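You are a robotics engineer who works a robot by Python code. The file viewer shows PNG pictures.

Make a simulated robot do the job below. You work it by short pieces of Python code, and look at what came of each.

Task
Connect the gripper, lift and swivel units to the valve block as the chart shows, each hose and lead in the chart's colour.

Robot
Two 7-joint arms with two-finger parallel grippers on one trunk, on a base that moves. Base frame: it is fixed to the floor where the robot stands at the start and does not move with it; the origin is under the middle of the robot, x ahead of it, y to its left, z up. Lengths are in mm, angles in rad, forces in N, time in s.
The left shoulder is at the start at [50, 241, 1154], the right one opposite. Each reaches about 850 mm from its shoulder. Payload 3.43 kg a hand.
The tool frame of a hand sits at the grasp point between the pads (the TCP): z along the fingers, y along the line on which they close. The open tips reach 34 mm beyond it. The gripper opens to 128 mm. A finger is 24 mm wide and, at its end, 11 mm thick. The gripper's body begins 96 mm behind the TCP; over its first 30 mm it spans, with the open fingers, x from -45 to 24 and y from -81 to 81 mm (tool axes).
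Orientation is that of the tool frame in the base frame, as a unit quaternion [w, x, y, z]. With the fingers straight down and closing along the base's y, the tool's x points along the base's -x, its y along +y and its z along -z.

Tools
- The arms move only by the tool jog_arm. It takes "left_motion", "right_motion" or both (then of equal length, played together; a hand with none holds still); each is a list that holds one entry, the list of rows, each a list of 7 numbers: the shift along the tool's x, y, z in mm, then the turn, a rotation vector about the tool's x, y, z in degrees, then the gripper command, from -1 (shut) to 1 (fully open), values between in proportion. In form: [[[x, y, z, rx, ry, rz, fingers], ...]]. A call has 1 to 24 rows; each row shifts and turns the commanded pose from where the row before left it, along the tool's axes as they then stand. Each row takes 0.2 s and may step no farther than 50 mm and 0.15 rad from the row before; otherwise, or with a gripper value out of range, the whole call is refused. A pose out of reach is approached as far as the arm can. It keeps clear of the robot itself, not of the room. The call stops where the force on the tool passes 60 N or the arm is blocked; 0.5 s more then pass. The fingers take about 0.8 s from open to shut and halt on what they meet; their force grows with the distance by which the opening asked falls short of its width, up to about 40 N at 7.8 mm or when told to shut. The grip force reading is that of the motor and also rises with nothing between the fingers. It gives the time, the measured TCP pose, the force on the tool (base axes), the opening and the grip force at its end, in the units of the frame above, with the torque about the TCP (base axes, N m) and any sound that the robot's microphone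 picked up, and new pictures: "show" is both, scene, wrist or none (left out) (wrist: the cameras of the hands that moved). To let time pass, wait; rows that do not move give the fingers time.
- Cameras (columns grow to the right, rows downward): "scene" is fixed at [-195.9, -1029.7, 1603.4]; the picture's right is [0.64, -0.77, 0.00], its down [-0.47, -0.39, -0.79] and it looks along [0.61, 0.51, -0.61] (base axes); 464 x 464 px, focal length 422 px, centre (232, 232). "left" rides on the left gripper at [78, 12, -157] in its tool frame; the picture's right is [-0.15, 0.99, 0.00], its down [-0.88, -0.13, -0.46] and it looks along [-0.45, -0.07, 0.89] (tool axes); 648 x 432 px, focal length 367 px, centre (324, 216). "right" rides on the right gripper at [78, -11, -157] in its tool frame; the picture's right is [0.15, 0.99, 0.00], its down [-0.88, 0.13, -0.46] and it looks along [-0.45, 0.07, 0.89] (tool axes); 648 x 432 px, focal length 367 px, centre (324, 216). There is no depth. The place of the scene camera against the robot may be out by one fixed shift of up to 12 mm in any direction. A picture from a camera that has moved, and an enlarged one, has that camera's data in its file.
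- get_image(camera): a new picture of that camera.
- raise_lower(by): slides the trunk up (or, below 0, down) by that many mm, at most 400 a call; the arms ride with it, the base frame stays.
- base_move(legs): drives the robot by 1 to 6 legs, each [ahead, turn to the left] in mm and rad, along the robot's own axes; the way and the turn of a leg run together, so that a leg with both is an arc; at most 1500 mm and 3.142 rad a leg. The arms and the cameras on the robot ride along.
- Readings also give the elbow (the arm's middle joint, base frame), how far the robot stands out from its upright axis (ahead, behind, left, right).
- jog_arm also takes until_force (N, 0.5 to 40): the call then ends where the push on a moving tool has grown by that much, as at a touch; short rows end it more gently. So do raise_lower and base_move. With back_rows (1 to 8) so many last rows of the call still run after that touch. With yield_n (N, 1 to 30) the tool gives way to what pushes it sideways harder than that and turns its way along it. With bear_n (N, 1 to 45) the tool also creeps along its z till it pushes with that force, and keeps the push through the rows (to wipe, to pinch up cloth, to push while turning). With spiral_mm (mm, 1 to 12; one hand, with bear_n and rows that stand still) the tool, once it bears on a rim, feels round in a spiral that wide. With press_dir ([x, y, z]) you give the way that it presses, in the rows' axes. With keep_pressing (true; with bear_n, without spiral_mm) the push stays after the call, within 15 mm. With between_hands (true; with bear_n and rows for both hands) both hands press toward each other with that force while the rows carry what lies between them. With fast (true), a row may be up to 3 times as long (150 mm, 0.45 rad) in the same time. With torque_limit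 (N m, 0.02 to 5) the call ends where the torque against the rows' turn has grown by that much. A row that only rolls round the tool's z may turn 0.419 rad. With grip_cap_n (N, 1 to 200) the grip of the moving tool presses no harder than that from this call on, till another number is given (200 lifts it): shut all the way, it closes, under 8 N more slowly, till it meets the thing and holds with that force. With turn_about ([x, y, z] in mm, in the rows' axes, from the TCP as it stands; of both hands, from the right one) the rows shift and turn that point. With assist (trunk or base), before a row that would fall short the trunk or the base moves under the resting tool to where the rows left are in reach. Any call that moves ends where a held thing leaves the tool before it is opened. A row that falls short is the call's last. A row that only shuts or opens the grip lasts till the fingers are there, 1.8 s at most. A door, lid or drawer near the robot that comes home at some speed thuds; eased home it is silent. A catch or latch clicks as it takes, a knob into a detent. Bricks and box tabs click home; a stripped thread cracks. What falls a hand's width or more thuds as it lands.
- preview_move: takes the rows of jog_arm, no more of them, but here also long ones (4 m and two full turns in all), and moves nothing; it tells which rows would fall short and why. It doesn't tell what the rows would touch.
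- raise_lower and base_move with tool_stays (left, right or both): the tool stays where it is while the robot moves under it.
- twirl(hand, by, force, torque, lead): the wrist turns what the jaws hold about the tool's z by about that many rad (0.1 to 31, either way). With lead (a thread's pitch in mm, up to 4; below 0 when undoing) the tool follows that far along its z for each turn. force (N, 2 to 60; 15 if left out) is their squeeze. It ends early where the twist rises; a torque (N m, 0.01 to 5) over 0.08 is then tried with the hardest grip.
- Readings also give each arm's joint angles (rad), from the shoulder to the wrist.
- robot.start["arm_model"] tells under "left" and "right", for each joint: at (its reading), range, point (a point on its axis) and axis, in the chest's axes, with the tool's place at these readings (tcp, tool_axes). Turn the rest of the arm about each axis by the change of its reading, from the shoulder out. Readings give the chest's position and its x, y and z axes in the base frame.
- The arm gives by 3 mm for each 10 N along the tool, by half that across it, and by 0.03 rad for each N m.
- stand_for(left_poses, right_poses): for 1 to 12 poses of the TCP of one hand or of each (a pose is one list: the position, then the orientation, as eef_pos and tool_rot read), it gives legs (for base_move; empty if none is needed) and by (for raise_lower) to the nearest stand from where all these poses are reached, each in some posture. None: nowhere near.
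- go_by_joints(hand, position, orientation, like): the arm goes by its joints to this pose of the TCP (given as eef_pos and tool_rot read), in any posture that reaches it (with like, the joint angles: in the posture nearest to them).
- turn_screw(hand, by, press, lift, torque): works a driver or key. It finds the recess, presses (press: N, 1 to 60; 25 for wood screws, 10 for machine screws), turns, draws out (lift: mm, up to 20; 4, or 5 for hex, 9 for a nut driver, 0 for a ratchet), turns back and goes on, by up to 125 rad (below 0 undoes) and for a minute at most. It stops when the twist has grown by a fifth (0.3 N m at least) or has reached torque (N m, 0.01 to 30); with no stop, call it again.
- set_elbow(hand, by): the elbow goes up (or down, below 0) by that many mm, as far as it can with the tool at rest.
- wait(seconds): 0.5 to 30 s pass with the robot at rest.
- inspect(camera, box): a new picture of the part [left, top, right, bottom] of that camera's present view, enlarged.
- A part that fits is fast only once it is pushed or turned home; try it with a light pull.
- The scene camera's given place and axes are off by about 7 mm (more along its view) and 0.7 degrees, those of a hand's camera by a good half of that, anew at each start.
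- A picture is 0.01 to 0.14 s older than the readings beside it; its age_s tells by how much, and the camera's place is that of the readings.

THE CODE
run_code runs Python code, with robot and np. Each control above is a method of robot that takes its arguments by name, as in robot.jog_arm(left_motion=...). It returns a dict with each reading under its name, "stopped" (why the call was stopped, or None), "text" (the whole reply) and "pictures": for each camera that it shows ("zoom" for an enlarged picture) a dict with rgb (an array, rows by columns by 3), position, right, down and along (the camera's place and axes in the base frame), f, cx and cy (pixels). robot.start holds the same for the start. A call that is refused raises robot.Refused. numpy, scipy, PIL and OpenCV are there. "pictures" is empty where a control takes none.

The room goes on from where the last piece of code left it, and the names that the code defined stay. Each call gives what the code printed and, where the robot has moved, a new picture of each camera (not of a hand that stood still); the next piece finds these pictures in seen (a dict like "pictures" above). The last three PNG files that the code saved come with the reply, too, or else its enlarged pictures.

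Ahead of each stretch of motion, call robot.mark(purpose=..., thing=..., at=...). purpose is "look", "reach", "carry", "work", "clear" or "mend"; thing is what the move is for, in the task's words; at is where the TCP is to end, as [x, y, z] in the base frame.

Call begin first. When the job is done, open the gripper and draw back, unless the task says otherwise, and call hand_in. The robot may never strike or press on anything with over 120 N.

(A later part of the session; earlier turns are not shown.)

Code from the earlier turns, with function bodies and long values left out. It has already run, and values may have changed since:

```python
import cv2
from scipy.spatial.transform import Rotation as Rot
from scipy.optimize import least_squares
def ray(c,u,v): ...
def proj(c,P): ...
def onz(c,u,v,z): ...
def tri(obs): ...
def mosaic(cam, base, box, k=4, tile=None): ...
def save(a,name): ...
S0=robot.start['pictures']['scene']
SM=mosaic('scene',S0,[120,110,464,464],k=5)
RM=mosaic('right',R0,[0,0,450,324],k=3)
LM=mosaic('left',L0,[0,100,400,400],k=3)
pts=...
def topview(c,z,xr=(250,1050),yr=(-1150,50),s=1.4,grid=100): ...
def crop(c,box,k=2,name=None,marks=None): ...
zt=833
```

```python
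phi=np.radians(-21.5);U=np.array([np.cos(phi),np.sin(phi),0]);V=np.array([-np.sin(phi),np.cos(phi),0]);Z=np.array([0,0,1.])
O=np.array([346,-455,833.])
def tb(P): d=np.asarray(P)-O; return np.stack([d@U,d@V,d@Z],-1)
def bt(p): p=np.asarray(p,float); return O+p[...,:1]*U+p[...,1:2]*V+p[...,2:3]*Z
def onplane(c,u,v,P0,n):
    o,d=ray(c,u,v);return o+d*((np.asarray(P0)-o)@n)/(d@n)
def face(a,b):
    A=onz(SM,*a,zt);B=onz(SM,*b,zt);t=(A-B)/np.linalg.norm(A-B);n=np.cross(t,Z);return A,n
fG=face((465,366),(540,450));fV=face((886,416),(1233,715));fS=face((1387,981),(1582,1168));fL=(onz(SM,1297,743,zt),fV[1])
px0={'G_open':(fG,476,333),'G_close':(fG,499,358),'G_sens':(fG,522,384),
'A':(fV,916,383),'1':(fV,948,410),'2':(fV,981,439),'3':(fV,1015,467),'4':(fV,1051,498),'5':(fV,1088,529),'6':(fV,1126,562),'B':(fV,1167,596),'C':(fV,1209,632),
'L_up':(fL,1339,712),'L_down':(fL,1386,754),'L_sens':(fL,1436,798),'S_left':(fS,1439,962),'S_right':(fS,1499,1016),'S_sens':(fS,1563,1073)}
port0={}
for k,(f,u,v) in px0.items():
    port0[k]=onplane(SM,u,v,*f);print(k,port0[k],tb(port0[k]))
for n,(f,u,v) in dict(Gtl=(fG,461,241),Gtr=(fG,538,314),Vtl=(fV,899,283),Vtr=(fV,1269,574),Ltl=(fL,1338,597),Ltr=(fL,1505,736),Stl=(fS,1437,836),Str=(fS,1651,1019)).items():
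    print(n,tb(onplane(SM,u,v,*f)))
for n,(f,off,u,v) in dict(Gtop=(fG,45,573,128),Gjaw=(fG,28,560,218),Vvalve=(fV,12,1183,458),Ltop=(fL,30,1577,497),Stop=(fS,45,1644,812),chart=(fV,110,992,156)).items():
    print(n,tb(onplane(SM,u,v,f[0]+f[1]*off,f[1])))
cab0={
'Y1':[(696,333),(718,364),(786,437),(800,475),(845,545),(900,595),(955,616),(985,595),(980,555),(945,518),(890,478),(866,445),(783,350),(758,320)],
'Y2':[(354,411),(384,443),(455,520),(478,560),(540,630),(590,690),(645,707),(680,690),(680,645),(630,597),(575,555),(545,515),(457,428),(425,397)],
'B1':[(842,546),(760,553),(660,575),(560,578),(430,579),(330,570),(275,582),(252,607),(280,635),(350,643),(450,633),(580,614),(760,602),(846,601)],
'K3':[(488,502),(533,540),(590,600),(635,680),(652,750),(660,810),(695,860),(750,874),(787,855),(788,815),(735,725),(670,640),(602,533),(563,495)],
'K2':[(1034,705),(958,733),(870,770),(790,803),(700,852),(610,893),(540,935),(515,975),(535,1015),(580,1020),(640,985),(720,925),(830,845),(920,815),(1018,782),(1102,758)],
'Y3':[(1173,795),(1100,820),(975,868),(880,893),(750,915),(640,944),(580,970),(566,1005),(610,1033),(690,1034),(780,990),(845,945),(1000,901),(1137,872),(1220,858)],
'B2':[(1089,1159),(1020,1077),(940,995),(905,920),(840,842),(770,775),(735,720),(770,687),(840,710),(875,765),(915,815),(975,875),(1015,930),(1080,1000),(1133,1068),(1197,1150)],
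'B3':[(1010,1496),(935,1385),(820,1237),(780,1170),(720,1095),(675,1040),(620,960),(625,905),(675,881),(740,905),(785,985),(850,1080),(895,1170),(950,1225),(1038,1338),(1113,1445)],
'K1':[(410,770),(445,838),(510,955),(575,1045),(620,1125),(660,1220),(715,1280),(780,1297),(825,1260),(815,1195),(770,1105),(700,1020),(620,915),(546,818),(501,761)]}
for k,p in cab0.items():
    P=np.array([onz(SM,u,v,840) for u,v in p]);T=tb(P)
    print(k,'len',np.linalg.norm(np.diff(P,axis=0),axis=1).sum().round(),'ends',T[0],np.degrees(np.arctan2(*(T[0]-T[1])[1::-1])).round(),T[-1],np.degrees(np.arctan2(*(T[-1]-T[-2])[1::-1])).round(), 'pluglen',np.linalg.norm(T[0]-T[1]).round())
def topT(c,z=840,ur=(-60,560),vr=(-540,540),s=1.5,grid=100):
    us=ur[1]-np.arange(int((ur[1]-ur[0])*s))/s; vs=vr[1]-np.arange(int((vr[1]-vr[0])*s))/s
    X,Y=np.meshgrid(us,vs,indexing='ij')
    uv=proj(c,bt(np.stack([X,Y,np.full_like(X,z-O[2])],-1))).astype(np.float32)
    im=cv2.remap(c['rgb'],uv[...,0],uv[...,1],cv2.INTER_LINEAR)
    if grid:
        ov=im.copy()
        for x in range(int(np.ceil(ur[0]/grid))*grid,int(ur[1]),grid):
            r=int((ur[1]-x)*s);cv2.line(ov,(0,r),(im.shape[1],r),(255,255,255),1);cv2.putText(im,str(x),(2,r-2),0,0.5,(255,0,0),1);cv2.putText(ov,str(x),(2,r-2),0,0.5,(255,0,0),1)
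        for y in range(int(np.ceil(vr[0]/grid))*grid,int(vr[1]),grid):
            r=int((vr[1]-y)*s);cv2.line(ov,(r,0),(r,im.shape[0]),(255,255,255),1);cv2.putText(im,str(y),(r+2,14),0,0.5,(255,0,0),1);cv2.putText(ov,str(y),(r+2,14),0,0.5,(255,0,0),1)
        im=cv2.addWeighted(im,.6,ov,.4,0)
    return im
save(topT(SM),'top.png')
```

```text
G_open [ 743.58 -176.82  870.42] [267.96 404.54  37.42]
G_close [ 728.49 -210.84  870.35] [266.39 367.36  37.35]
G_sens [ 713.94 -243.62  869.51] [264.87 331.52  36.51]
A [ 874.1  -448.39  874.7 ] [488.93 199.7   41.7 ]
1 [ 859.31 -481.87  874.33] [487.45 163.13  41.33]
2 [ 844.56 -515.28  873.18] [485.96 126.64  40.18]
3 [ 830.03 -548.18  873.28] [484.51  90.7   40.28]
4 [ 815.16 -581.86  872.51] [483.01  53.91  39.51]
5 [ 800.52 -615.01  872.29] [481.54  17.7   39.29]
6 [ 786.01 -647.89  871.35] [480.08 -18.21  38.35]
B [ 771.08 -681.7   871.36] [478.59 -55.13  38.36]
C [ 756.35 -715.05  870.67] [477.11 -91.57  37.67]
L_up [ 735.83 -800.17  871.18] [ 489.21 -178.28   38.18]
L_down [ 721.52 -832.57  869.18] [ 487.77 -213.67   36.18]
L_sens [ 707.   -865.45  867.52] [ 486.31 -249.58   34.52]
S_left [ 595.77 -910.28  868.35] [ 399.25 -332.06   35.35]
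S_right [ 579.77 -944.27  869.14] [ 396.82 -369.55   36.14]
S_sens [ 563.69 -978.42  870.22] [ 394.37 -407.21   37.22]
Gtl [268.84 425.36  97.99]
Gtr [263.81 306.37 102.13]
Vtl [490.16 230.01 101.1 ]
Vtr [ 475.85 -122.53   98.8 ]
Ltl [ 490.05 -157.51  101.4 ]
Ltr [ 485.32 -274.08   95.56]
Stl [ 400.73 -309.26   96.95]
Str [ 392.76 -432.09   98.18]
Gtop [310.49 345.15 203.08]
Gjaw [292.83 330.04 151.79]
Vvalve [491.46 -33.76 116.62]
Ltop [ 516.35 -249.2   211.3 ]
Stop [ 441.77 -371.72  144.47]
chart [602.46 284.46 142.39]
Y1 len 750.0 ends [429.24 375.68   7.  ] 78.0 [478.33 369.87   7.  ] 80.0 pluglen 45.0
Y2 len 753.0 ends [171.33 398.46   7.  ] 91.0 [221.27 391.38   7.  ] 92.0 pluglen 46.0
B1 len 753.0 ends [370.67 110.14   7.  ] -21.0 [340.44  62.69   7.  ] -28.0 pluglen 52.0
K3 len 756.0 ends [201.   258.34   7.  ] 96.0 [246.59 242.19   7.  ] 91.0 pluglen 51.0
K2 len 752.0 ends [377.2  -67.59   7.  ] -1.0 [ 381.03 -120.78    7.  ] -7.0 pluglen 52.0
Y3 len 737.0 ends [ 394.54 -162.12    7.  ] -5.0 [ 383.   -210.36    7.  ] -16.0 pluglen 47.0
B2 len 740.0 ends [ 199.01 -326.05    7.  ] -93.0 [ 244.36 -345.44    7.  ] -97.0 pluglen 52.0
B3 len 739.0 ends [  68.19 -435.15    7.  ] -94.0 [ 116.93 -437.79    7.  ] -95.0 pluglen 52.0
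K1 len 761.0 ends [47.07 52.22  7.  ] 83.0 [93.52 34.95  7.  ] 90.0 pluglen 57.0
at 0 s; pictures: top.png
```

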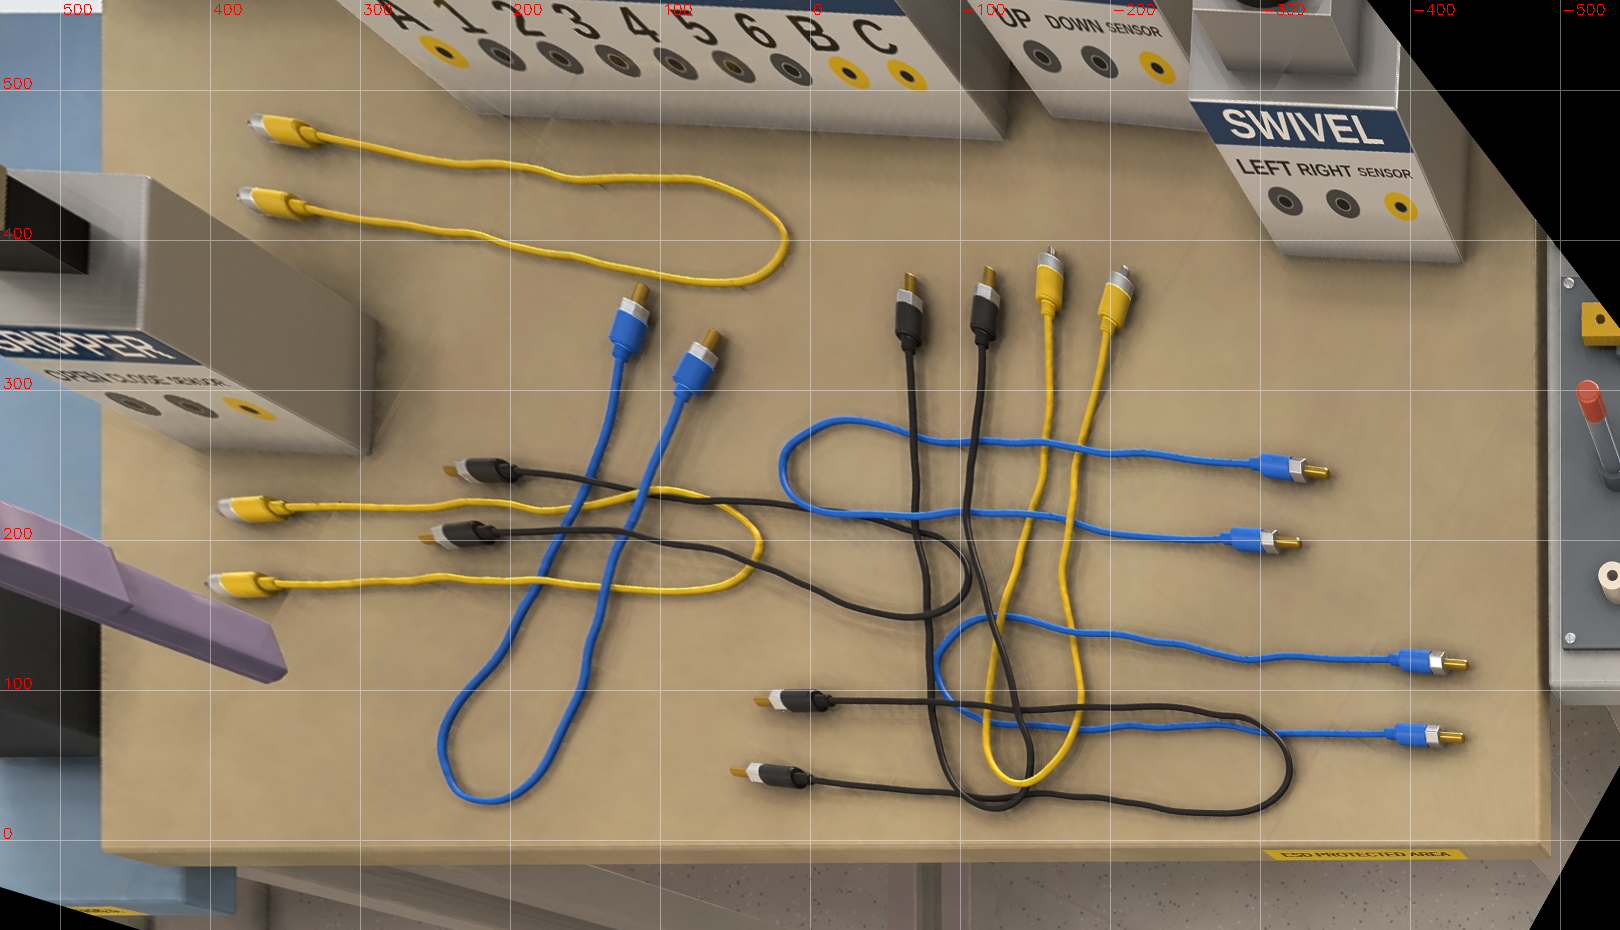

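```python
AM=robot.start['arm_model']
def fk(h,q,pts=False):
    m=AM[h];R=np.eye(3);t=np.zeros(3);P=[];A=[]
    for i in range(7):
        a=np.array(m['axis'][i]);a=a/np.linalg.norm(a);p=np.array(m['point'][i])
        P.append(R@p+t);A.append(R@a)
        Ri=Rot.from_rotvec(a*(q[i]-m['at'][i])).as_matrix()
        t=R@(p-Ri@p)+t;R=R@Ri
    tcp=R@np.array(m['tcp'])+t;Rt=R@np.array(m['tool_axes']).T
    return (tcp,Rt,np.array(P),np.array(A)) if pts else (tcp,Rt)
def q2R(q): return Rot.from_quat([q[1],q[2],q[3],q[0]]).as_matrix()
def R2q(R):
    q=Rot.from_matrix(R).as_quat();return [float(q[3]),float(q[0]),float(q[1]),float(q[2])]
def toolR(yaw_t,tilt):
    # yaw_t: the plug's pointing direction in the table frame (deg), tilt: fingers lean toward it (deg)
    a=phi+np.radians(yaw_t);d=np.array([np.cos(a),np.sin(a),0]);t=np.radians(tilt)
    z=d*np.sin(t)-Z*np.cos(t);y=np.cross(Z,d);x=np.cross(y,z)
    return np.stack([x,y,z],1)
def pose(p_t,yaw,tilt,back=27):
    R=toolR(yaw,tilt);return bt(p_t)-R[:,2]*back,R
for h in ['left','right']:
    print(fk(h,robot.start[h+'_joint angles'])[0], robot.start[h+'_eef_pos'])
    P=fk(h,AM[h]['at'],True)[2];print(np.linalg.norm(P[3]-P[1]),np.linalg.norm(P[5]-P[3]))
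def pl(p,yaw,tilt=25):
    P,R=pose(p,yaw,tilt);return [float(x) for x in P]+R2q(R)
Lp=[pl([235,404,40],0),pl([455,200,40],0),pl([455,18,40],0),pl([429,350,8],78),pl([171,372,8],91),pl([47,25,8],83),pl([340,120,8],-21)]
Rp=[pl([365,-407,40],0),pl([455,-250,40],0),pl([455,-18,40],0),pl([68,-410,8],-94),pl([345,-68,8],0)]
r=robot.stand_for(left_poses=Lp,right_poses=Rp);print(r)
crop(S0,[0,0,200,464],3,'c1.png');
```

```text
[304.17 -14.96  93.65] [303.9, -15.9, 1247.7]
310.7114738789026 300.6318180100037
[ 283.73 -421.5     7.54] [282.9, -421.5, 1161.6]
310.67317232101 300.6636326528368
{'stopped': None, 'text': 'legs: None\nby: None', 'legs': None, 'by': None, 'pictures': {}}
at 0 s; pictures: scene, c1.png
```

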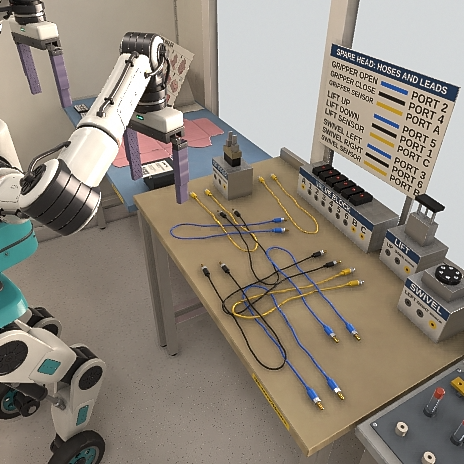

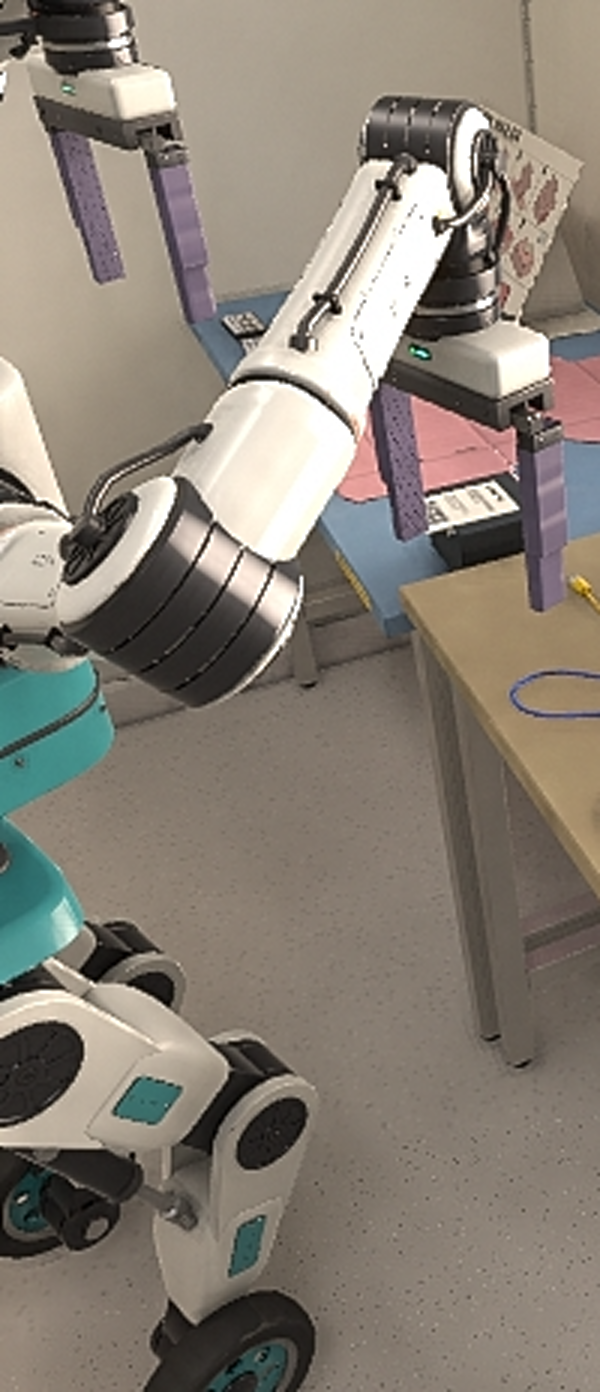

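```python
def endpose(legs,start=(1.5,-0.3,-0.004)):
    x,y,a=start
    for s,t in legs:
        if abs(t)<1e-6: x+=s*np.cos(a);y+=s*np.sin(a)
        else:
            x+=s/t*(np.sin(a+t)-np.sin(a));y+=-s/t*(np.cos(a+t)-np.cos(a));a+=t
    return x,y,a
def sf(**k):
    r=robot.stand_for(**k)
    if r['legs'] is None: print('None');return
    x,y,a=endpose(r['legs']);print(r['legs'],r['by'],'->',tb([x,y,833])[:2],np.degrees(a-phi).round(1))
sf(left_poses=Lp)
sf(right_poses=Rp)
sf(left_poses=Lp[:3])
sf(left_poses=Lp[:3],right_poses=Rp[:3])
sf(left_poses=Lp[:2],right_poses=Rp[:2])
sf(left_poses=Lp[1:2],right_poses=Rp[1:2])
sf(left_poses=Lp[3:4])
sf(left_poses=[pl([600,200,40],0)],right_poses=[pl([600,-200,40],0)])
sf(left_poses=[pl([550,200,40],0)],right_poses=[pl([550,-200,40],0)])
sf(left_poses=[pl([500,200,40],0)],right_poses=[pl([500,-200,40],0)])
print(tb([0,0,833]))
```

```text
[[0.0, -1.107], [335.4, 0.0], [0.0, 0.059]] 0.0 -> [-238.54   71.7 ] -38.8
[[0.0, -0.785], [318.2, 0.0], [0.0, 0.785]] 0.0 -> [-195.83  168.87] 21.3
[[0.0, -1.293], [546.0, 0.0], [0.0, 1.031]] 0.0 -> [-157.16 -138.18] 6.3
[[0.0, -1.293], [546.0, 0.0], [0.0, 1.031]] 0.0 -> [-157.16 -138.18] 6.3
[[0.0, -0.927], [375.0, 0.0], [0.0, 0.665]] 0.0 -> [-168.61   98.96] 6.3
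[[0.0, -1.293], [546.0, 0.0], [0.0, 1.031]] 0.0 -> [-157.16 -138.18] 6.3
[[0.0, -0.983], [270.4, 0.0], [0.0, -0.065]] 0.0 -> [-265.82  141.51] -38.8
None
None
[[0.0, -0.927], [375.0, 0.0], [0.0, 0.665]] 0.0 -> [-168.61   98.96] 6.3
[-488.68  296.53    0.  ]
at 0 s; pictures: scene
```

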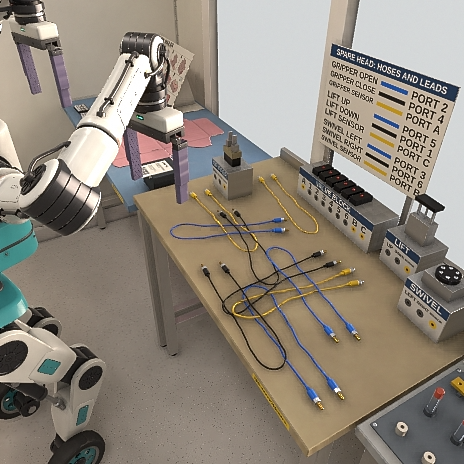

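```python
import time
Lp=[pl([240,404,40],0),pl([460,200,40],0),pl([460,-250,40],0),pl([372,-407,40],0),pl([474,346,8],80),pl([171,372,8],91),pl([70,-406,8],-94),pl([248,-316,8],-97)]
sf(left_poses=Lp)
sf(left_poses=Lp+[pl([93,6,8],90)])
sf(left_poses=Lp+[pl([44,24,8],83)])
sf(left_poses=Lp[2:5])
sf(left_poses=[Lp[3]])
sf(left_poses=[pl([560,0,40],0)])
sf(left_poses=[pl([600,0,40],0)])
```

```text
[[0.0, -1.19], [403.9, 0.0], [0.0, -0.38]] -100.0 -> [-211.26    1.83] -68.7
[[0.0, -1.405], [456.2, 0.0], [0.0, 0.358]] 0.0 -> [-253.79  -95.18] -38.7
None
[[0.0, -1.19], [403.9, 0.0], [0.0, -0.38]] -100.0 -> [-211.26    1.83] -68.7
[[0.0, -1.571], [600.0, 0.0], [0.0, 0.524]] 0.0 -> [-269.62 -262.37] -38.7
[[0.0, -1.429], [530.3, 0.0], [0.0, 0.382]] 0.0 -> [-226.89 -165.23] -38.7
[[0.0, -1.107], [335.4, 0.0], [0.0, -0.464]] 0.0 -> [-238.54   71.7 ] -68.7
at 0 s; pictures: scene
```

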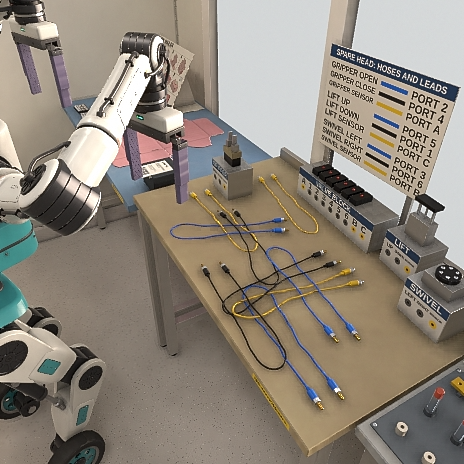

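```python
def ik(h,P,R,q0,wn=0.3,it=80,elbow_up=0.0):
    lo,hi=np.array(AM[h]['range']).T;mid=(lo+hi)/2;hw=(hi-lo)/2;q=np.array(q0,float)
    for k in range(it):
        p,Rt,Pj,A=fk(h,q,True)
        e=np.r_[(P-p)/300,Rot.from_matrix(R@Rt.T).as_rotvec()]
        J=np.vstack([np.cross(A,p-Pj).T/300,A.T])
        Ji=J.T@np.linalg.inv(J@J.T+1e-4*np.eye(6))
        g=-((q-mid)/hw)**5/hw*wn
        dq=Ji@e+(np.eye(7)-Ji@J)@g*(k<it-10)
        dq*=min(1,0.3/max(1e-9,np.abs(dq).max()));q=np.clip(q+dq,lo,hi)
    p,Rt,Pj,A=fk(h,q,True);J=np.vstack([np.cross(A,p-Pj).T/300,A.T])
    return q,np.linalg.norm(P-p)+300*np.linalg.norm(Rot.from_matrix(R@Rt.T).as_rotvec()),Pj[3],np.linalg.svd(J)[1][-1],np.min(np.minimum(q-lo,hi-q))
tests={'Gopen':([240,404,40],0),'A':([460,200,40],0),'6':([460,-18,40],0),'Lsens':([460,-250,40],0),'Ssens':([372,-407,40],0),'Y1b':([474,346,8],80),'Y2a':([171,372,8],91),'K3a':([204,230,8],96),'B3a':([70,-406,8],-94),'B2b':([248,-316,8],-97),'K1b':([93,6,8],90),'K1a':([44,24,8],83),'B1a':([343,121,8],-21)}
def evalstand(u,v,hd,zc=1154,tilt=25,h='left',names=None):
    a=phi+np.radians(hd);Rb=Rot.from_euler('z',a).as_matrix();c=bt([u,v,0]);c[2]=zc
    print('stand',u,v,hd,zc)
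    for n,(p,yaw) in tests.items():
        if names and n not in names: continue
        P,R=pose(p,yaw,tilt)
        q,e,el,sv,mg=ik(h,Rb.T@(P-c),Rb.T@R,[1.2,0.9,-0.8,1.4,-0.3,0.8,-0.3] if h=='left' else [1.2,0.9,0.8,1.4,0.3,-0.8,0.3])
        print(f'{n:6s}',q,'err %.0f sv %.2f mg %.2f'%(e,sv,mg),'elbow',tb(c+Rb@el).round())
evalstand(-195,-170,-18);evalstand(-250,-100,-38)
```

```text
stand -195 -170 -18 1154
Gopen  [-0.66  0.76  1.28  1.78  1.13 -1.63 -0.3 ] err 0 sv 0.46 mg 0.37 elbow [-122.  299.  150.]
A      [ 0.41  1.28 -0.29  1.61  1.12 -1.31  0.45] err 0 sv 0.23 mg 0.70 elbow [ 71. 308. 242.]
6      [ 0.78  0.76 -0.57  1.72  0.71 -1.69  0.79] err 0 sv 0.44 mg 0.32 elbow [157. 185. 167.]
Lsens  [ 1.05  0.16 -0.81  1.26  0.44 -1.72  0.96] err 0 sv 0.38 mg 0.29 elbow [199.  -9. 180.]
Ssens  [ 1.36 -0.17 -1.36  0.93  0.83 -1.56  1.37] err 0 sv 0.27 mg 0.23 elbow [ 187. -116.  263.]
Y1b    [ 1.46  1.1  -1.67  0.9  -1.93  1.37 -1.55] err 0 sv 0.25 mg 0.64 elbow [159. 249. 301.]
Y2a    [ 0.67  2.06 -1.27  2.11 -1.92  1.15 -0.93] err 0 sv 0.36 mg 0.41 elbow [-57. 336. 425.]
K3a    [ 0.85  1.64 -1.15  2.22 -1.94  1.68 -0.52] err 0 sv 0.41 mg 0.29 elbow [ 26. 338. 329.]
B3a    [ 1.39  0.12 -1.67  1.94  1.14 -1.15  0.55] err 0 sv 0.37 mg 0.53 elbow [223. -32. 264.]
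B2b    [ 2.1   0.15 -2.55  1.74 -0.53  0.35  2.41] err 0 sv 0.33 mg 0.02 elbow [199.  -6. 462.]
K1b    [ 1.75  0.7  -2.09  2.48 -1.6   1.6   0.5 ] err 0 sv 0.40 mg 0.03 elbow [219. 145. 355.]
K1a    [ 1.72  0.62 -2.14  2.51 -1.68  1.59  0.66] err 96 sv 0.38 mg 0.00 elbow [226. 122. 350.]
B1a    [-0.4   1.18  0.39  2.09  1.11 -1.29  0.3 ] err 0 sv 0.26 mg 0.43 elbow [ -8. 328. 213.]
stand -250 -100 -38 1154
Gopen  [ 1.51  2.57 -1.72  1.86 -1.52  0.95 -3.  ] err 91 sv 0.33 mg 0.00 elbow [-144.  359.  334.]
A      [ 2.97 -0.4  -1.3   0.03 -1.27  2.01 -3.  ] err 1365 sv 0.03 mg 0.00 elbow [-114.  -77.  596.]
6      [ 1.41  1.33 -1.52  1.76 -2.03  1.29 -1.98] err 0 sv 0.41 mg 0.72 elbow [192. 237. 307.]
Lsens  [ 1.6   0.63 -1.76  1.26 -1.93  1.31 -1.76] err 0 sv 0.33 mg 0.70 elbow [247.  29. 325.]
Ssens  [ 1.59  0.12 -1.79  0.88 -1.86  1.36 -1.65] err 0 sv 0.24 mg 0.52 elbow [ 194. -117.  322.]
Y1b    [ 1.23  1.48 -1.46  1.02 -1.92  1.39 -1.46] err 0 sv 0.28 mg 0.62 elbow [163. 273. 307.]
Y2a    [ 0.61  2.32 -1.55  2.18 -1.86  0.91 -0.77] err 0 sv 0.29 mg 0.24 elbow [ -4. 318. 483.]
K3a    [ 0.51  2.01 -1.09  2.27 -1.78  1.33 -0.35] err 0 sv 0.37 mg 0.24 elbow [ 77. 316. 427.]
B3a    [ 1.36  0.41 -1.58  1.9   1.12 -1.17  0.57] err 0 sv 0.38 mg 0.62 elbow [227. -35. 258.]
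B2b    [ 1.42  0.83 -1.61  1.74  1.5  -1.01 -0.13] err 0 sv 0.33 mg 0.78 elbow [245.  92. 288.]
K1b    [ 1.65  1.01 -1.99  2.47 -1.6   1.69  0.57] err 0 sv 0.41 mg 0.04 elbow [236. 147. 326.]
K1a    [ 1.63  0.9  -2.05  2.51 -1.65  1.66  0.73] err 81 sv 0.38 mg 0.00 elbow [243. 115. 324.]
B1a    [-0.6   0.79  0.85  2.14  0.97 -1.53  0.22] err 0 sv 0.42 mg 0.37 elbow [ -2. 307. 143.]
at 0 s; pictures: none, as the robot has not moved
```

```python
def evalstand(u,v,hd,zc=1154,tilt=25,h='left',names=None):
    a=phi+np.radians(hd);Rb=Rot.from_euler('z',a).as_matrix();c=bt([u,v,0]);c[2]=zc
    print('stand',u,v,hd,zc)
    for n,(p,yaw) in tests.items():
        if names and n not in names: continue
        P,R=pose(p,yaw,tilt)
        q,e,el,sv,mg=ik(h,Rb.T@(P-c),Rb.T@R,[1.2,1.2,-1.3,1.7,1.2,-1.3,1.0] if h=='left' else [1.2,1.2,1.3,1.7,1.8,-1.3,0.3],wn=0.05)
        print(f'{n:6s}',q,'err %.0f sv %.2f mg %.2f'%(e,sv,mg),'elbow',tb(c+Rb@el).round())
evalstand(-200,-160,-22);evalstand(-200,-130,-22,zc=1200)
```

```text
stand -200 -160 -22 1154
Gopen  [ 1.2   2.31 -1.65  1.8   1.85 -0.75 -0.23] err 0 sv 0.28 mg 0.25 elbow [-142.  337.  390.]
A      [ 1.14  1.55 -1.26  1.65  1.32 -1.07  0.56] err 0 sv 0.34 mg 0.86 elbow [ 77. 322. 316.]
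6      [ 1.28  1.08 -1.33  1.76  1.05 -1.37  1.08] err 0 sv 0.42 mg 0.64 elbow [181. 232. 278.]
Lsens  [ 1.39  0.4  -1.42  1.31  0.97 -1.48  1.29] err 0 sv 0.37 mg 0.53 elbow [243.  31. 272.]
Ssens  [ 1.43 -0.09 -1.48  0.97  0.96 -1.52  1.45] err 0 sv 0.28 mg 0.31 elbow [ 201. -112.  279.]
Y1b    [ 1.22  1.2  -1.3   0.98  1.06 -1.46  1.59] err 0 sv 0.27 mg 0.55 elbow [157. 260. 282.]
Y2a    [ 0.98  2.12 -1.52  2.14  1.17 -1.24  2.18] err 0 sv 0.39 mg 0.38 elbow [-70. 345. 402.]
K3a    [ 1.    1.72 -1.34  2.25  1.21 -1.65  2.65] err 0 sv 0.44 mg 0.26 elbow [ 34. 340. 340.]
B3a    [ 1.26  0.18 -1.55  1.95  1.06 -1.27  0.52] err 0 sv 0.40 mg 0.56 elbow [223. -33. 228.]
B2b    [ 1.26  0.59 -1.41  1.77  1.38 -1.17 -0.17] err 0 sv 0.37 mg 0.74 elbow [233.  94. 241.]
K1b    [ 0.96  0.82 -1.32  2.51  1.32 -2.01  3.  ] err 228 sv 0.37 mg 0.00 elbow [191. 172. 196.]
K1a    [ 0.74  0.77 -1.27  2.51  1.15 -2.01  3.  ] err 242 sv 0.37 mg 0.00 elbow [164. 171. 151.]
B1a    [ 1.01  1.77 -1.35  2.12  1.26 -0.84  0.52] err 0 sv 0.27 mg 0.39 elbow [ 22. 343. 347.]
stand -200 -130 -22 1200
Gopen  [ 1.04  2.25 -1.73  1.88  1.8  -0.49 -0.11] err 0 sv 0.20 mg 0.32 elbow [-112.  369.  455.]
A      [ 1.07  1.48 -1.3   1.67  1.22 -0.99  0.69] err 0 sv 0.32 mg 0.85 elbow [ 94. 342. 348.]
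6      [ 1.21  0.98 -1.37  1.7   0.96 -1.31  1.16] err 0 sv 0.41 mg 0.70 elbow [194. 238. 304.]
Lsens  [ 1.32  0.28 -1.43  1.16  0.91 -1.4   1.29] err 0 sv 0.33 mg 0.61 elbow [235.  28. 294.]
Ssens  [ 1.35 -0.25 -1.47  0.69  0.88 -1.4   1.37] err 0 sv 0.19 mg 0.15 elbow [ 168. -122.  304.]
Y1b    [ 1.14  1.15 -1.32  0.99  1.06 -1.39  1.7 ] err 0 sv 0.27 mg 0.61 elbow [164. 279. 311.]
Y2a    [ 0.91  1.99 -1.58  2.16  1.05 -1.2   2.38] err 0 sv 0.37 mg 0.36 elbow [-32. 377. 433.]
K3a    [ 0.93  1.58 -1.39  2.22  1.12 -1.61  2.78] err 0 sv 0.46 mg 0.22 elbow [ 69. 356. 359.]
B3a    [ 1.17  0.1  -1.59  1.78  0.98 -1.2   0.46] err 0 sv 0.39 mg 0.50 elbow [206. -23. 246.]
B2b    [ 1.2   0.48 -1.46  1.64  1.31 -1.1  -0.19] err 0 sv 0.35 mg 0.88 elbow [230.  93. 265.]
K1b    [ 0.65  0.63 -1.16  2.44  0.99 -2.01  3.  ] err 275 sv 0.40 mg 0.00 elbow [151. 168. 163.]
K1a    [ 0.48  0.55 -1.2   2.51  0.8  -2.01  3.  ] err 309 sv 0.37 mg 0.00 elbow [114. 161. 127.]
B1a    [ 0.93  1.64 -1.39  2.11  1.06 -0.8   0.71] err 0 sv 0.26 mg 0.41 elbow [ 54. 363. 371.]
at 0 s; pictures: none, as the robot has not moved
```

```python
G=bt([-215,-165,0]);hd=phi+np.radians(-22)
x0,y0,a0=robot.start['robot x, y, heading']
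d=G[:2]-[x0,y0];a1=np.arctan2(d[1],d[0])
legs=[[0,float(a1-a0)],[float(np.linalg.norm(d)),0],[0,float(hd-a1)]]
print(G,hd,legs)
robot.mark(purpose='reach',thing='hoses and leads on the table (drive to the bench)',at=[float(x) for x in bt([60,-294,415])])
r=robot.base_move(legs=legs)
print(r['text'])
last=r
x,y,a=r['robot x, y, heading'];print(tb([x,y,833]),np.degrees(a-phi))
```

```text
[  85.49 -529.72  833.  ] -0.7592182246175334 [[0, -1.4094671189168722], [536.0416418056908, 0], [0, 0.6542488942993387]]
time: 8.4
left_eef_pos: [294.7, -751.0, 1247.3]
left_tool_rot: [0.001, 0.369, 0.93, 0.0]
left_force: [-0.7, 0.0, -0.8]
left_moment: [0.02, -0.02, 0.01]
left_finger_gap: 128.0
left_grasp_force: 0.1
left_joint angles: [2.21, 0.093, -1.203, 1.417, -0.937, 2.011, -1.546]
left_elbow: [472.2, -547.5, 1345.1]
right_eef_pos: [0.1, -1032.3, 1161.5]
right_tool_rot: [0.0, 0.369, 0.929, 0.0]
right_force: [1.1, 0.2, 0.9]
right_moment: [0.0, 0.0, 0.02]
right_finger_gap: 128.2
right_grasp_force: 0.0
right_joint angles: [0.323, 1.958, 0.253, 1.922, 2.162, -1.953, 0.452]
right_elbow: [-257.0, -934.9, 1274.0]
trunk travel left (down, up): [-325.0, 76.0]
robot x, y, heading: [81.9, -530.0, -0.759]
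stands out: [365.0, 280.0, 316.0, 597.0]
chest position: [84.1, -530.5, 1153.0]
chest axes: [[0.7265, -0.6872, 0.0001], [0.6872, 0.7265, 0.0003], [-0.0002, -0.0001, 1.0]]
[-218.24 -166.57    0.  ] -21.98749665042948
at 8 s; pictures: scene, right, left
```

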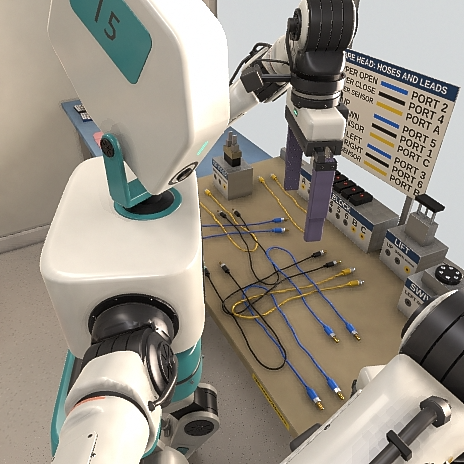

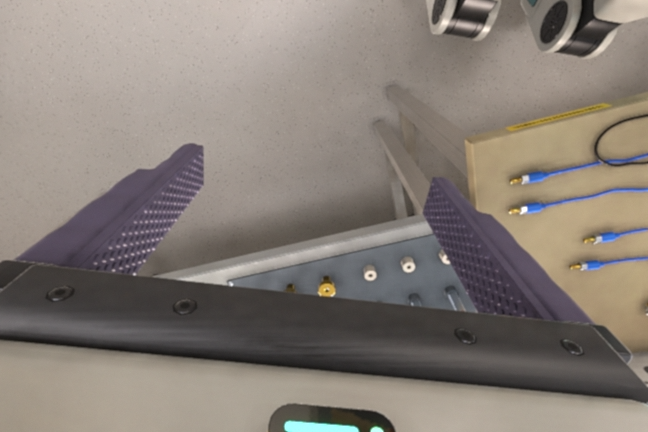

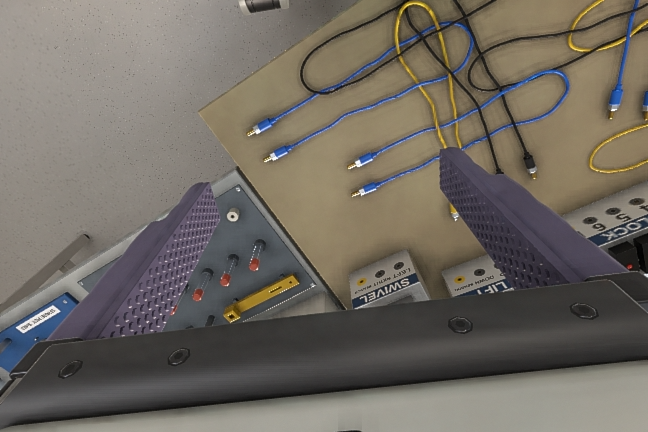

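```python
L1=seen['left'];R1=seen['right']
LM1=mosaic('left',L1,[180,0,648,330],k=4)
RM1=mosaic('right',R1,[420,70,648,340],k=4)
save(LM1['rgb'],'LM.png');save(RM1['rgb'],'RM.png')
print({a:b for a,b in L1.items() if a!='rgb'})
```

```text
{'position': array([ 247.3, -690.1, 1404.8]), 'right': array([ 0.79,  0.62, -0.  ]), 'down': array([ 0.55, -0.7 ,  0.46]), 'along': array([ 0.28, -0.36, -0.89]), 'f': 366.8, 'cx': 324.0, 'cy': 216.0, 'age_s': 0.023}
at 8 s; pictures: LM.png, RM.png
```

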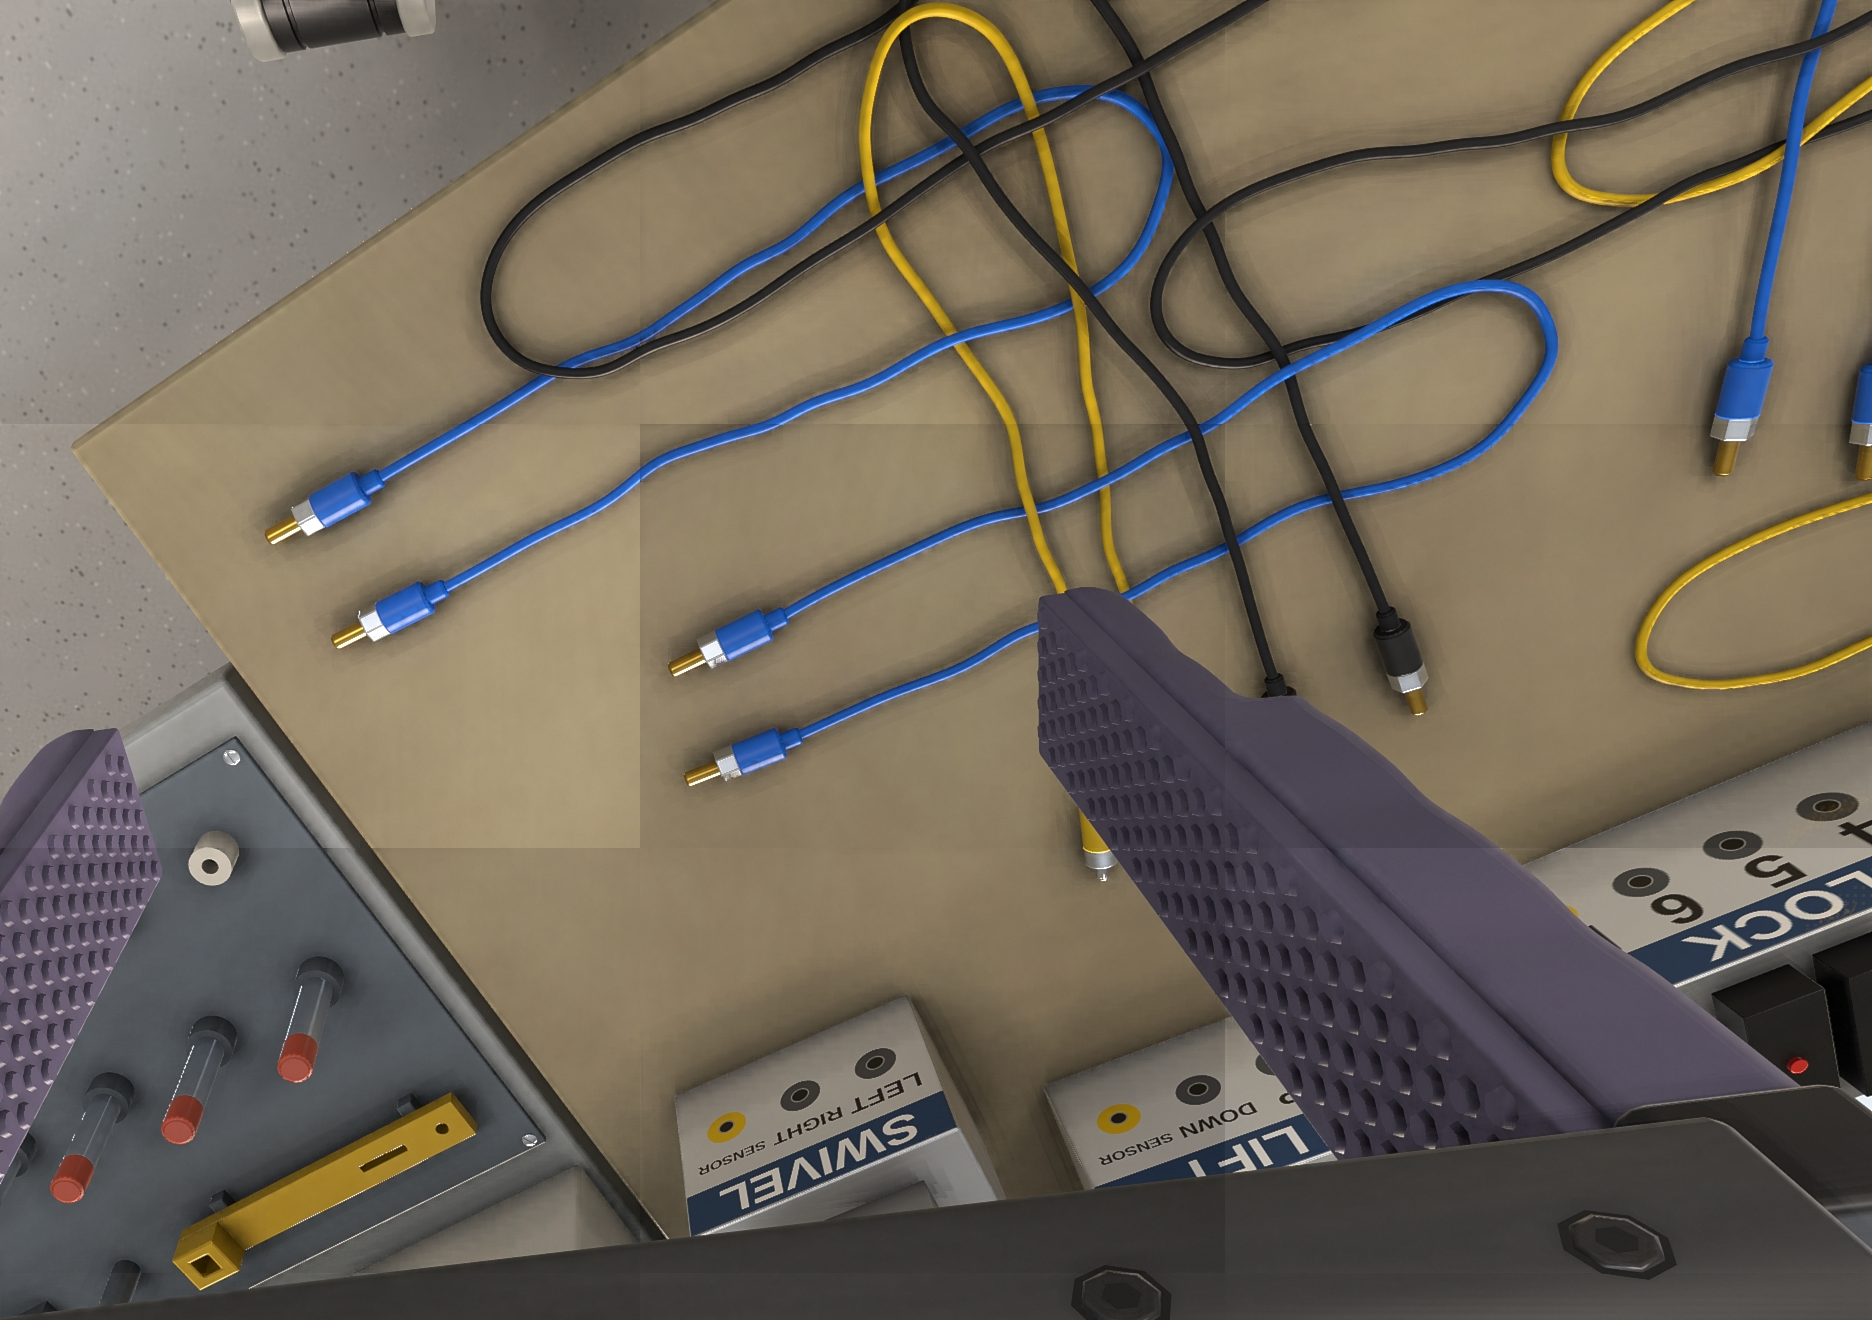

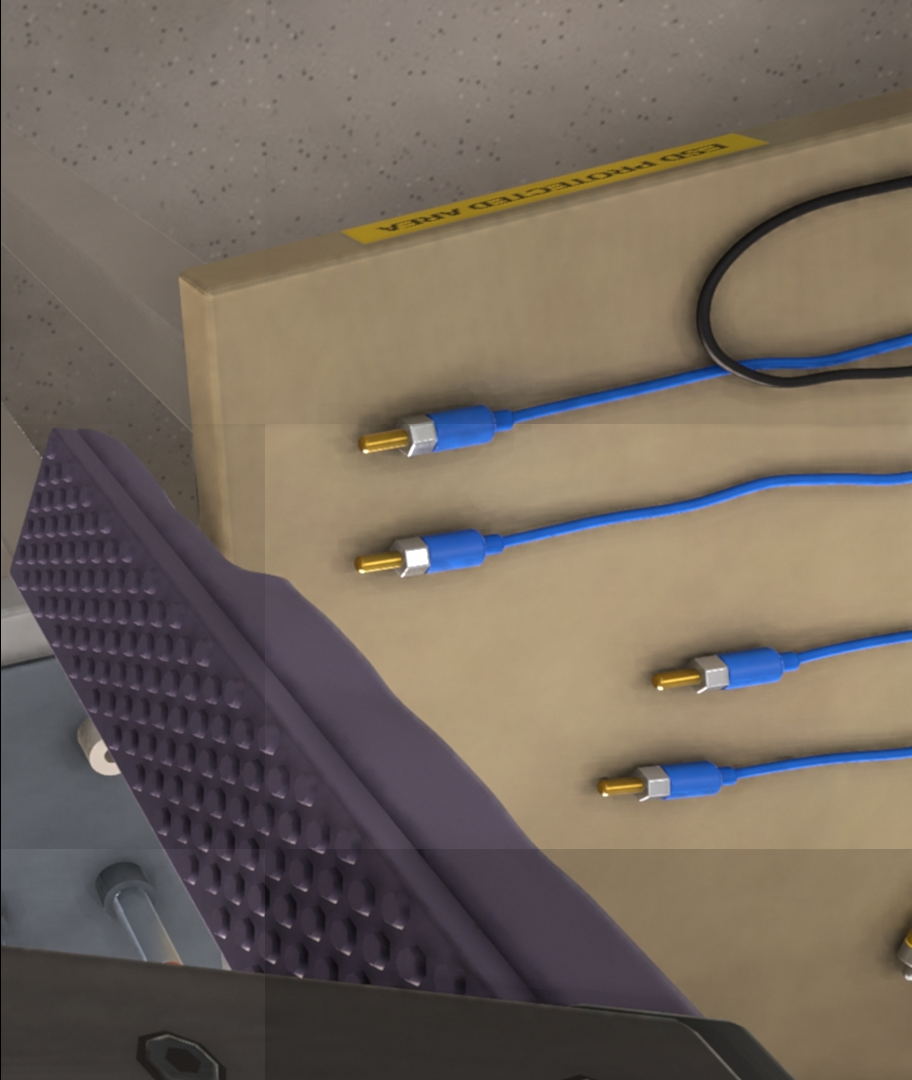

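```python
from scipy.ndimage import map_coordinates, gaussian_filter
CAL={k:np.zeros(6) for k in ['scene','left','right']}
def cor(c,cam=None,x=None):
    cam=cam or c['cam'];x=CAL[cam] if x is None else x
    A=np.stack([c['right'],c['down'],c['along']],1);u_,_,v_=np.linalg.svd(A);A=u_@v_
    B=A@Rot.from_rotvec(x[3:]).as_matrix()
    d=dict(c);d.update(position=np.array(c['position'])+A@x[:3],right=B[:,0],down=B[:,1],along=B[:,2]);return d
for c,n in [(SM,'scene'),(RM,'right'),(LM,'left'),(LM1,'left'),(RM1,'right')]: c['cam']=n
def samp(c,P):
    uv=(proj(c,P)-0.5).astype(np.float32)
    return cv2.remap(c['rgb'],uv[...,0],uv[...,1],cv2.INTER_LINEAR)
def ringfit(c,P0,nrm=None,r0=10,search=6,show=False):
    n=U if nrm is None else nrm;a=np.cross(n,Z)
    s=10;g=np.arange(-20*s,20*s+1)/s;X,Y=np.meshgrid(g,g)
    im=samp(c,P0+X[...,None]*a-Y[...,None]*Z)
    b=gaussian_filter(im[...,2].astype(float),2)
    th=np.linspace(0,2*np.pi,90,endpoint=False);cs,sn=np.cos(th),np.sin(th)
    best=(-1e9,)
    for rr in [r0-1,r0-.5,r0,r0+.5,r0+1]:
        xs=np.arange(-search,search+.01,.4);CX,CY=np.meshgrid(xs,xs)
        f=lambda r:map_coordinates(b,[(CY[...,None]+r*sn+20)*s,(CX[...,None]+r*cs+20)*s],order=1)
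        sc=np.clip(f(rr+.6)-f(rr-.6),-30,40).mean(-1);i=np.unravel_index(sc.argmax(),sc.shape)
        if sc[i]>best[0]: best=(sc[i],CX[i],CY[i],rr)
    _,cx,cy,rr=best
    rs=np.arange(rr-1.5,rr+1.5,.05)
    pr=map_coordinates(b,[(cy+rs[None]*sn[:,None]+20)*s,(cx+rs[None]*cs[:,None]+20)*s],order=1)
    gr=np.gradient(pr,axis=1);w=gr.max(1);re=rs[gr.argmax(1)];ok=w>0.35*np.percentile(w,75)
    px,py=cx+re*cs,cy+re*sn
    o=least_squares(lambda x:(np.hypot(px-x[0],py-x[1])-x[2])[ok],[cx,cy,rr],loss='cauchy',f_scale=.12)
    P=P0+o.x[0]*a-o.x[1]*Z;inl=(np.abs(o.fun)<.3).sum()/90
    if show:
        cv2.circle(im,(int((o.x[0]+20)*s),int((o.x[1]+20)*s)),int(o.x[2]*s),(255,0,0),1);cv2.drawMarker(im,(int((o.x[0]+20)*s),int((o.x[1]+20)*s)),(255,0,0),0,10,1)
    return proj(c,P),o.x[2],inl,o.x[:2],im
def light(c): return {k:v for k,v in c.items() if k!='rgb'}
VIEWS={'SM':light(SM),'RM':light(RM),'LM':light(LM),'LM1':light(LM1),'RM1':light(RM1)}
OBS=[]  # view, point, u, v, sigma (in px of that view)
ims=[]
for k in port0:
    uv,rr,inl,d,im=ringfit(SM,port0[k],search=3,show=True);ims.append(cv2.resize(im,(200,200)));print(k,uv,round(rr,2),round(inl,2))
    OBS.append(('SM',k,*uv,0.6))
for k,(u,v) in {'S_sens':(727,1128),'S_right':(799,1095),'S_left':(875,1062),'L_sens':(1119,1118),'L_down':(1198,1089),'6':(1640,881),'5':(1732,844),'4':(1827,806)}.items():
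    uv,rr,inl,d,im=ringfit(LM1,onplane(LM1,u,v,port0[k],U),search=3,show=True);ims.append(cv2.resize(im,(200,200)));print(k,uv,round(rr,2),round(inl,2))
    OBS.append(('LM1',k,*uv,0.6))
uv,rr,inl,d,im=ringfit(LM,onplane(LM,687,655,port0['G_sens'],U),search=3,show=True);ims.append(cv2.resize(im,(200,200)));OBS.append(('LM','G_sens',*uv,0.6));print(uv,rr,inl)
def sheet(ims,n=9):
    ims=list(ims)
    while len(ims)%n: ims.append(np.zeros_like(ims[0]))
    return np.vstack([np.hstack(ims[i:i+n]) for i in range(0,len(ims),n)])
save(sheet(ims),'c1.png')
Rl=q2R(last['left_tool_rot']);Pl=np.array(last['left_eef_pos'])
for p in [[12,64,34],[-12,64,34],[12,-64,34],[-12,-64,34]]: print(p,proj(LM1,Pl+Rl@p))
```

```text
G_open [476.8  333.76] 9.59 0.43
G_close [499.48 358.7 ] 9.5 0.37
G_sens [523.19 384.79] 9.53 0.61
A [916.07 383.7 ] 9.38 0.67
1 [947.91 410.72] 9.45 0.76
2 [980.77 438.63] 9.48 0.63
3 [1015.12  467.68] 9.55 0.7
4 [1051.04  497.88] 9.5 0.88
5 [1088.21  529.51] 9.56 0.67
6 [1126.87  562.28] 9.59 0.73
B [1167.47  596.39] 9.49 0.82
C [1209.73  632.2 ] 9.51 0.82
L_up [1339.41  712.63] 9.32 0.46
L_down [1386.04  753.89] 9.46 0.5
L_sens [1435.7   798.63] 9.31 0.46
S_left [1439.83  962.66] 9.68 0.87
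S_right [1499.63 1016.39] 9.66 0.9
S_sens [1563.07 1073.57] 9.64 0.97
S_sens [ 726.63 1127.37] 9.92 0.94
S_right [ 800.21 1095.68] 10.0 0.91
S_left [ 875.27 1063.4 ] 10.05 0.94
L_sens [1118.3  1118.85] 9.85 0.54
L_down [1197.92 1090.03] 9.9 0.47
6 [1640.75  882.26] 9.98 0.89
5 [1732.48  845.07] 9.97 0.86
4 [1827.07  806.8 ] 9.95 0.8
[687.64 655.67] 9.918125528975589 0.9777777777777777
[12, 64, 34] [1033.89  581.16]
[-12, 64, 34] [1035.12  745.99]
[12, -64, 34] [106.46 713.62]
[-12, -64, 34] [154.18 865.12]
at 8 s; pictures: c1.png
```

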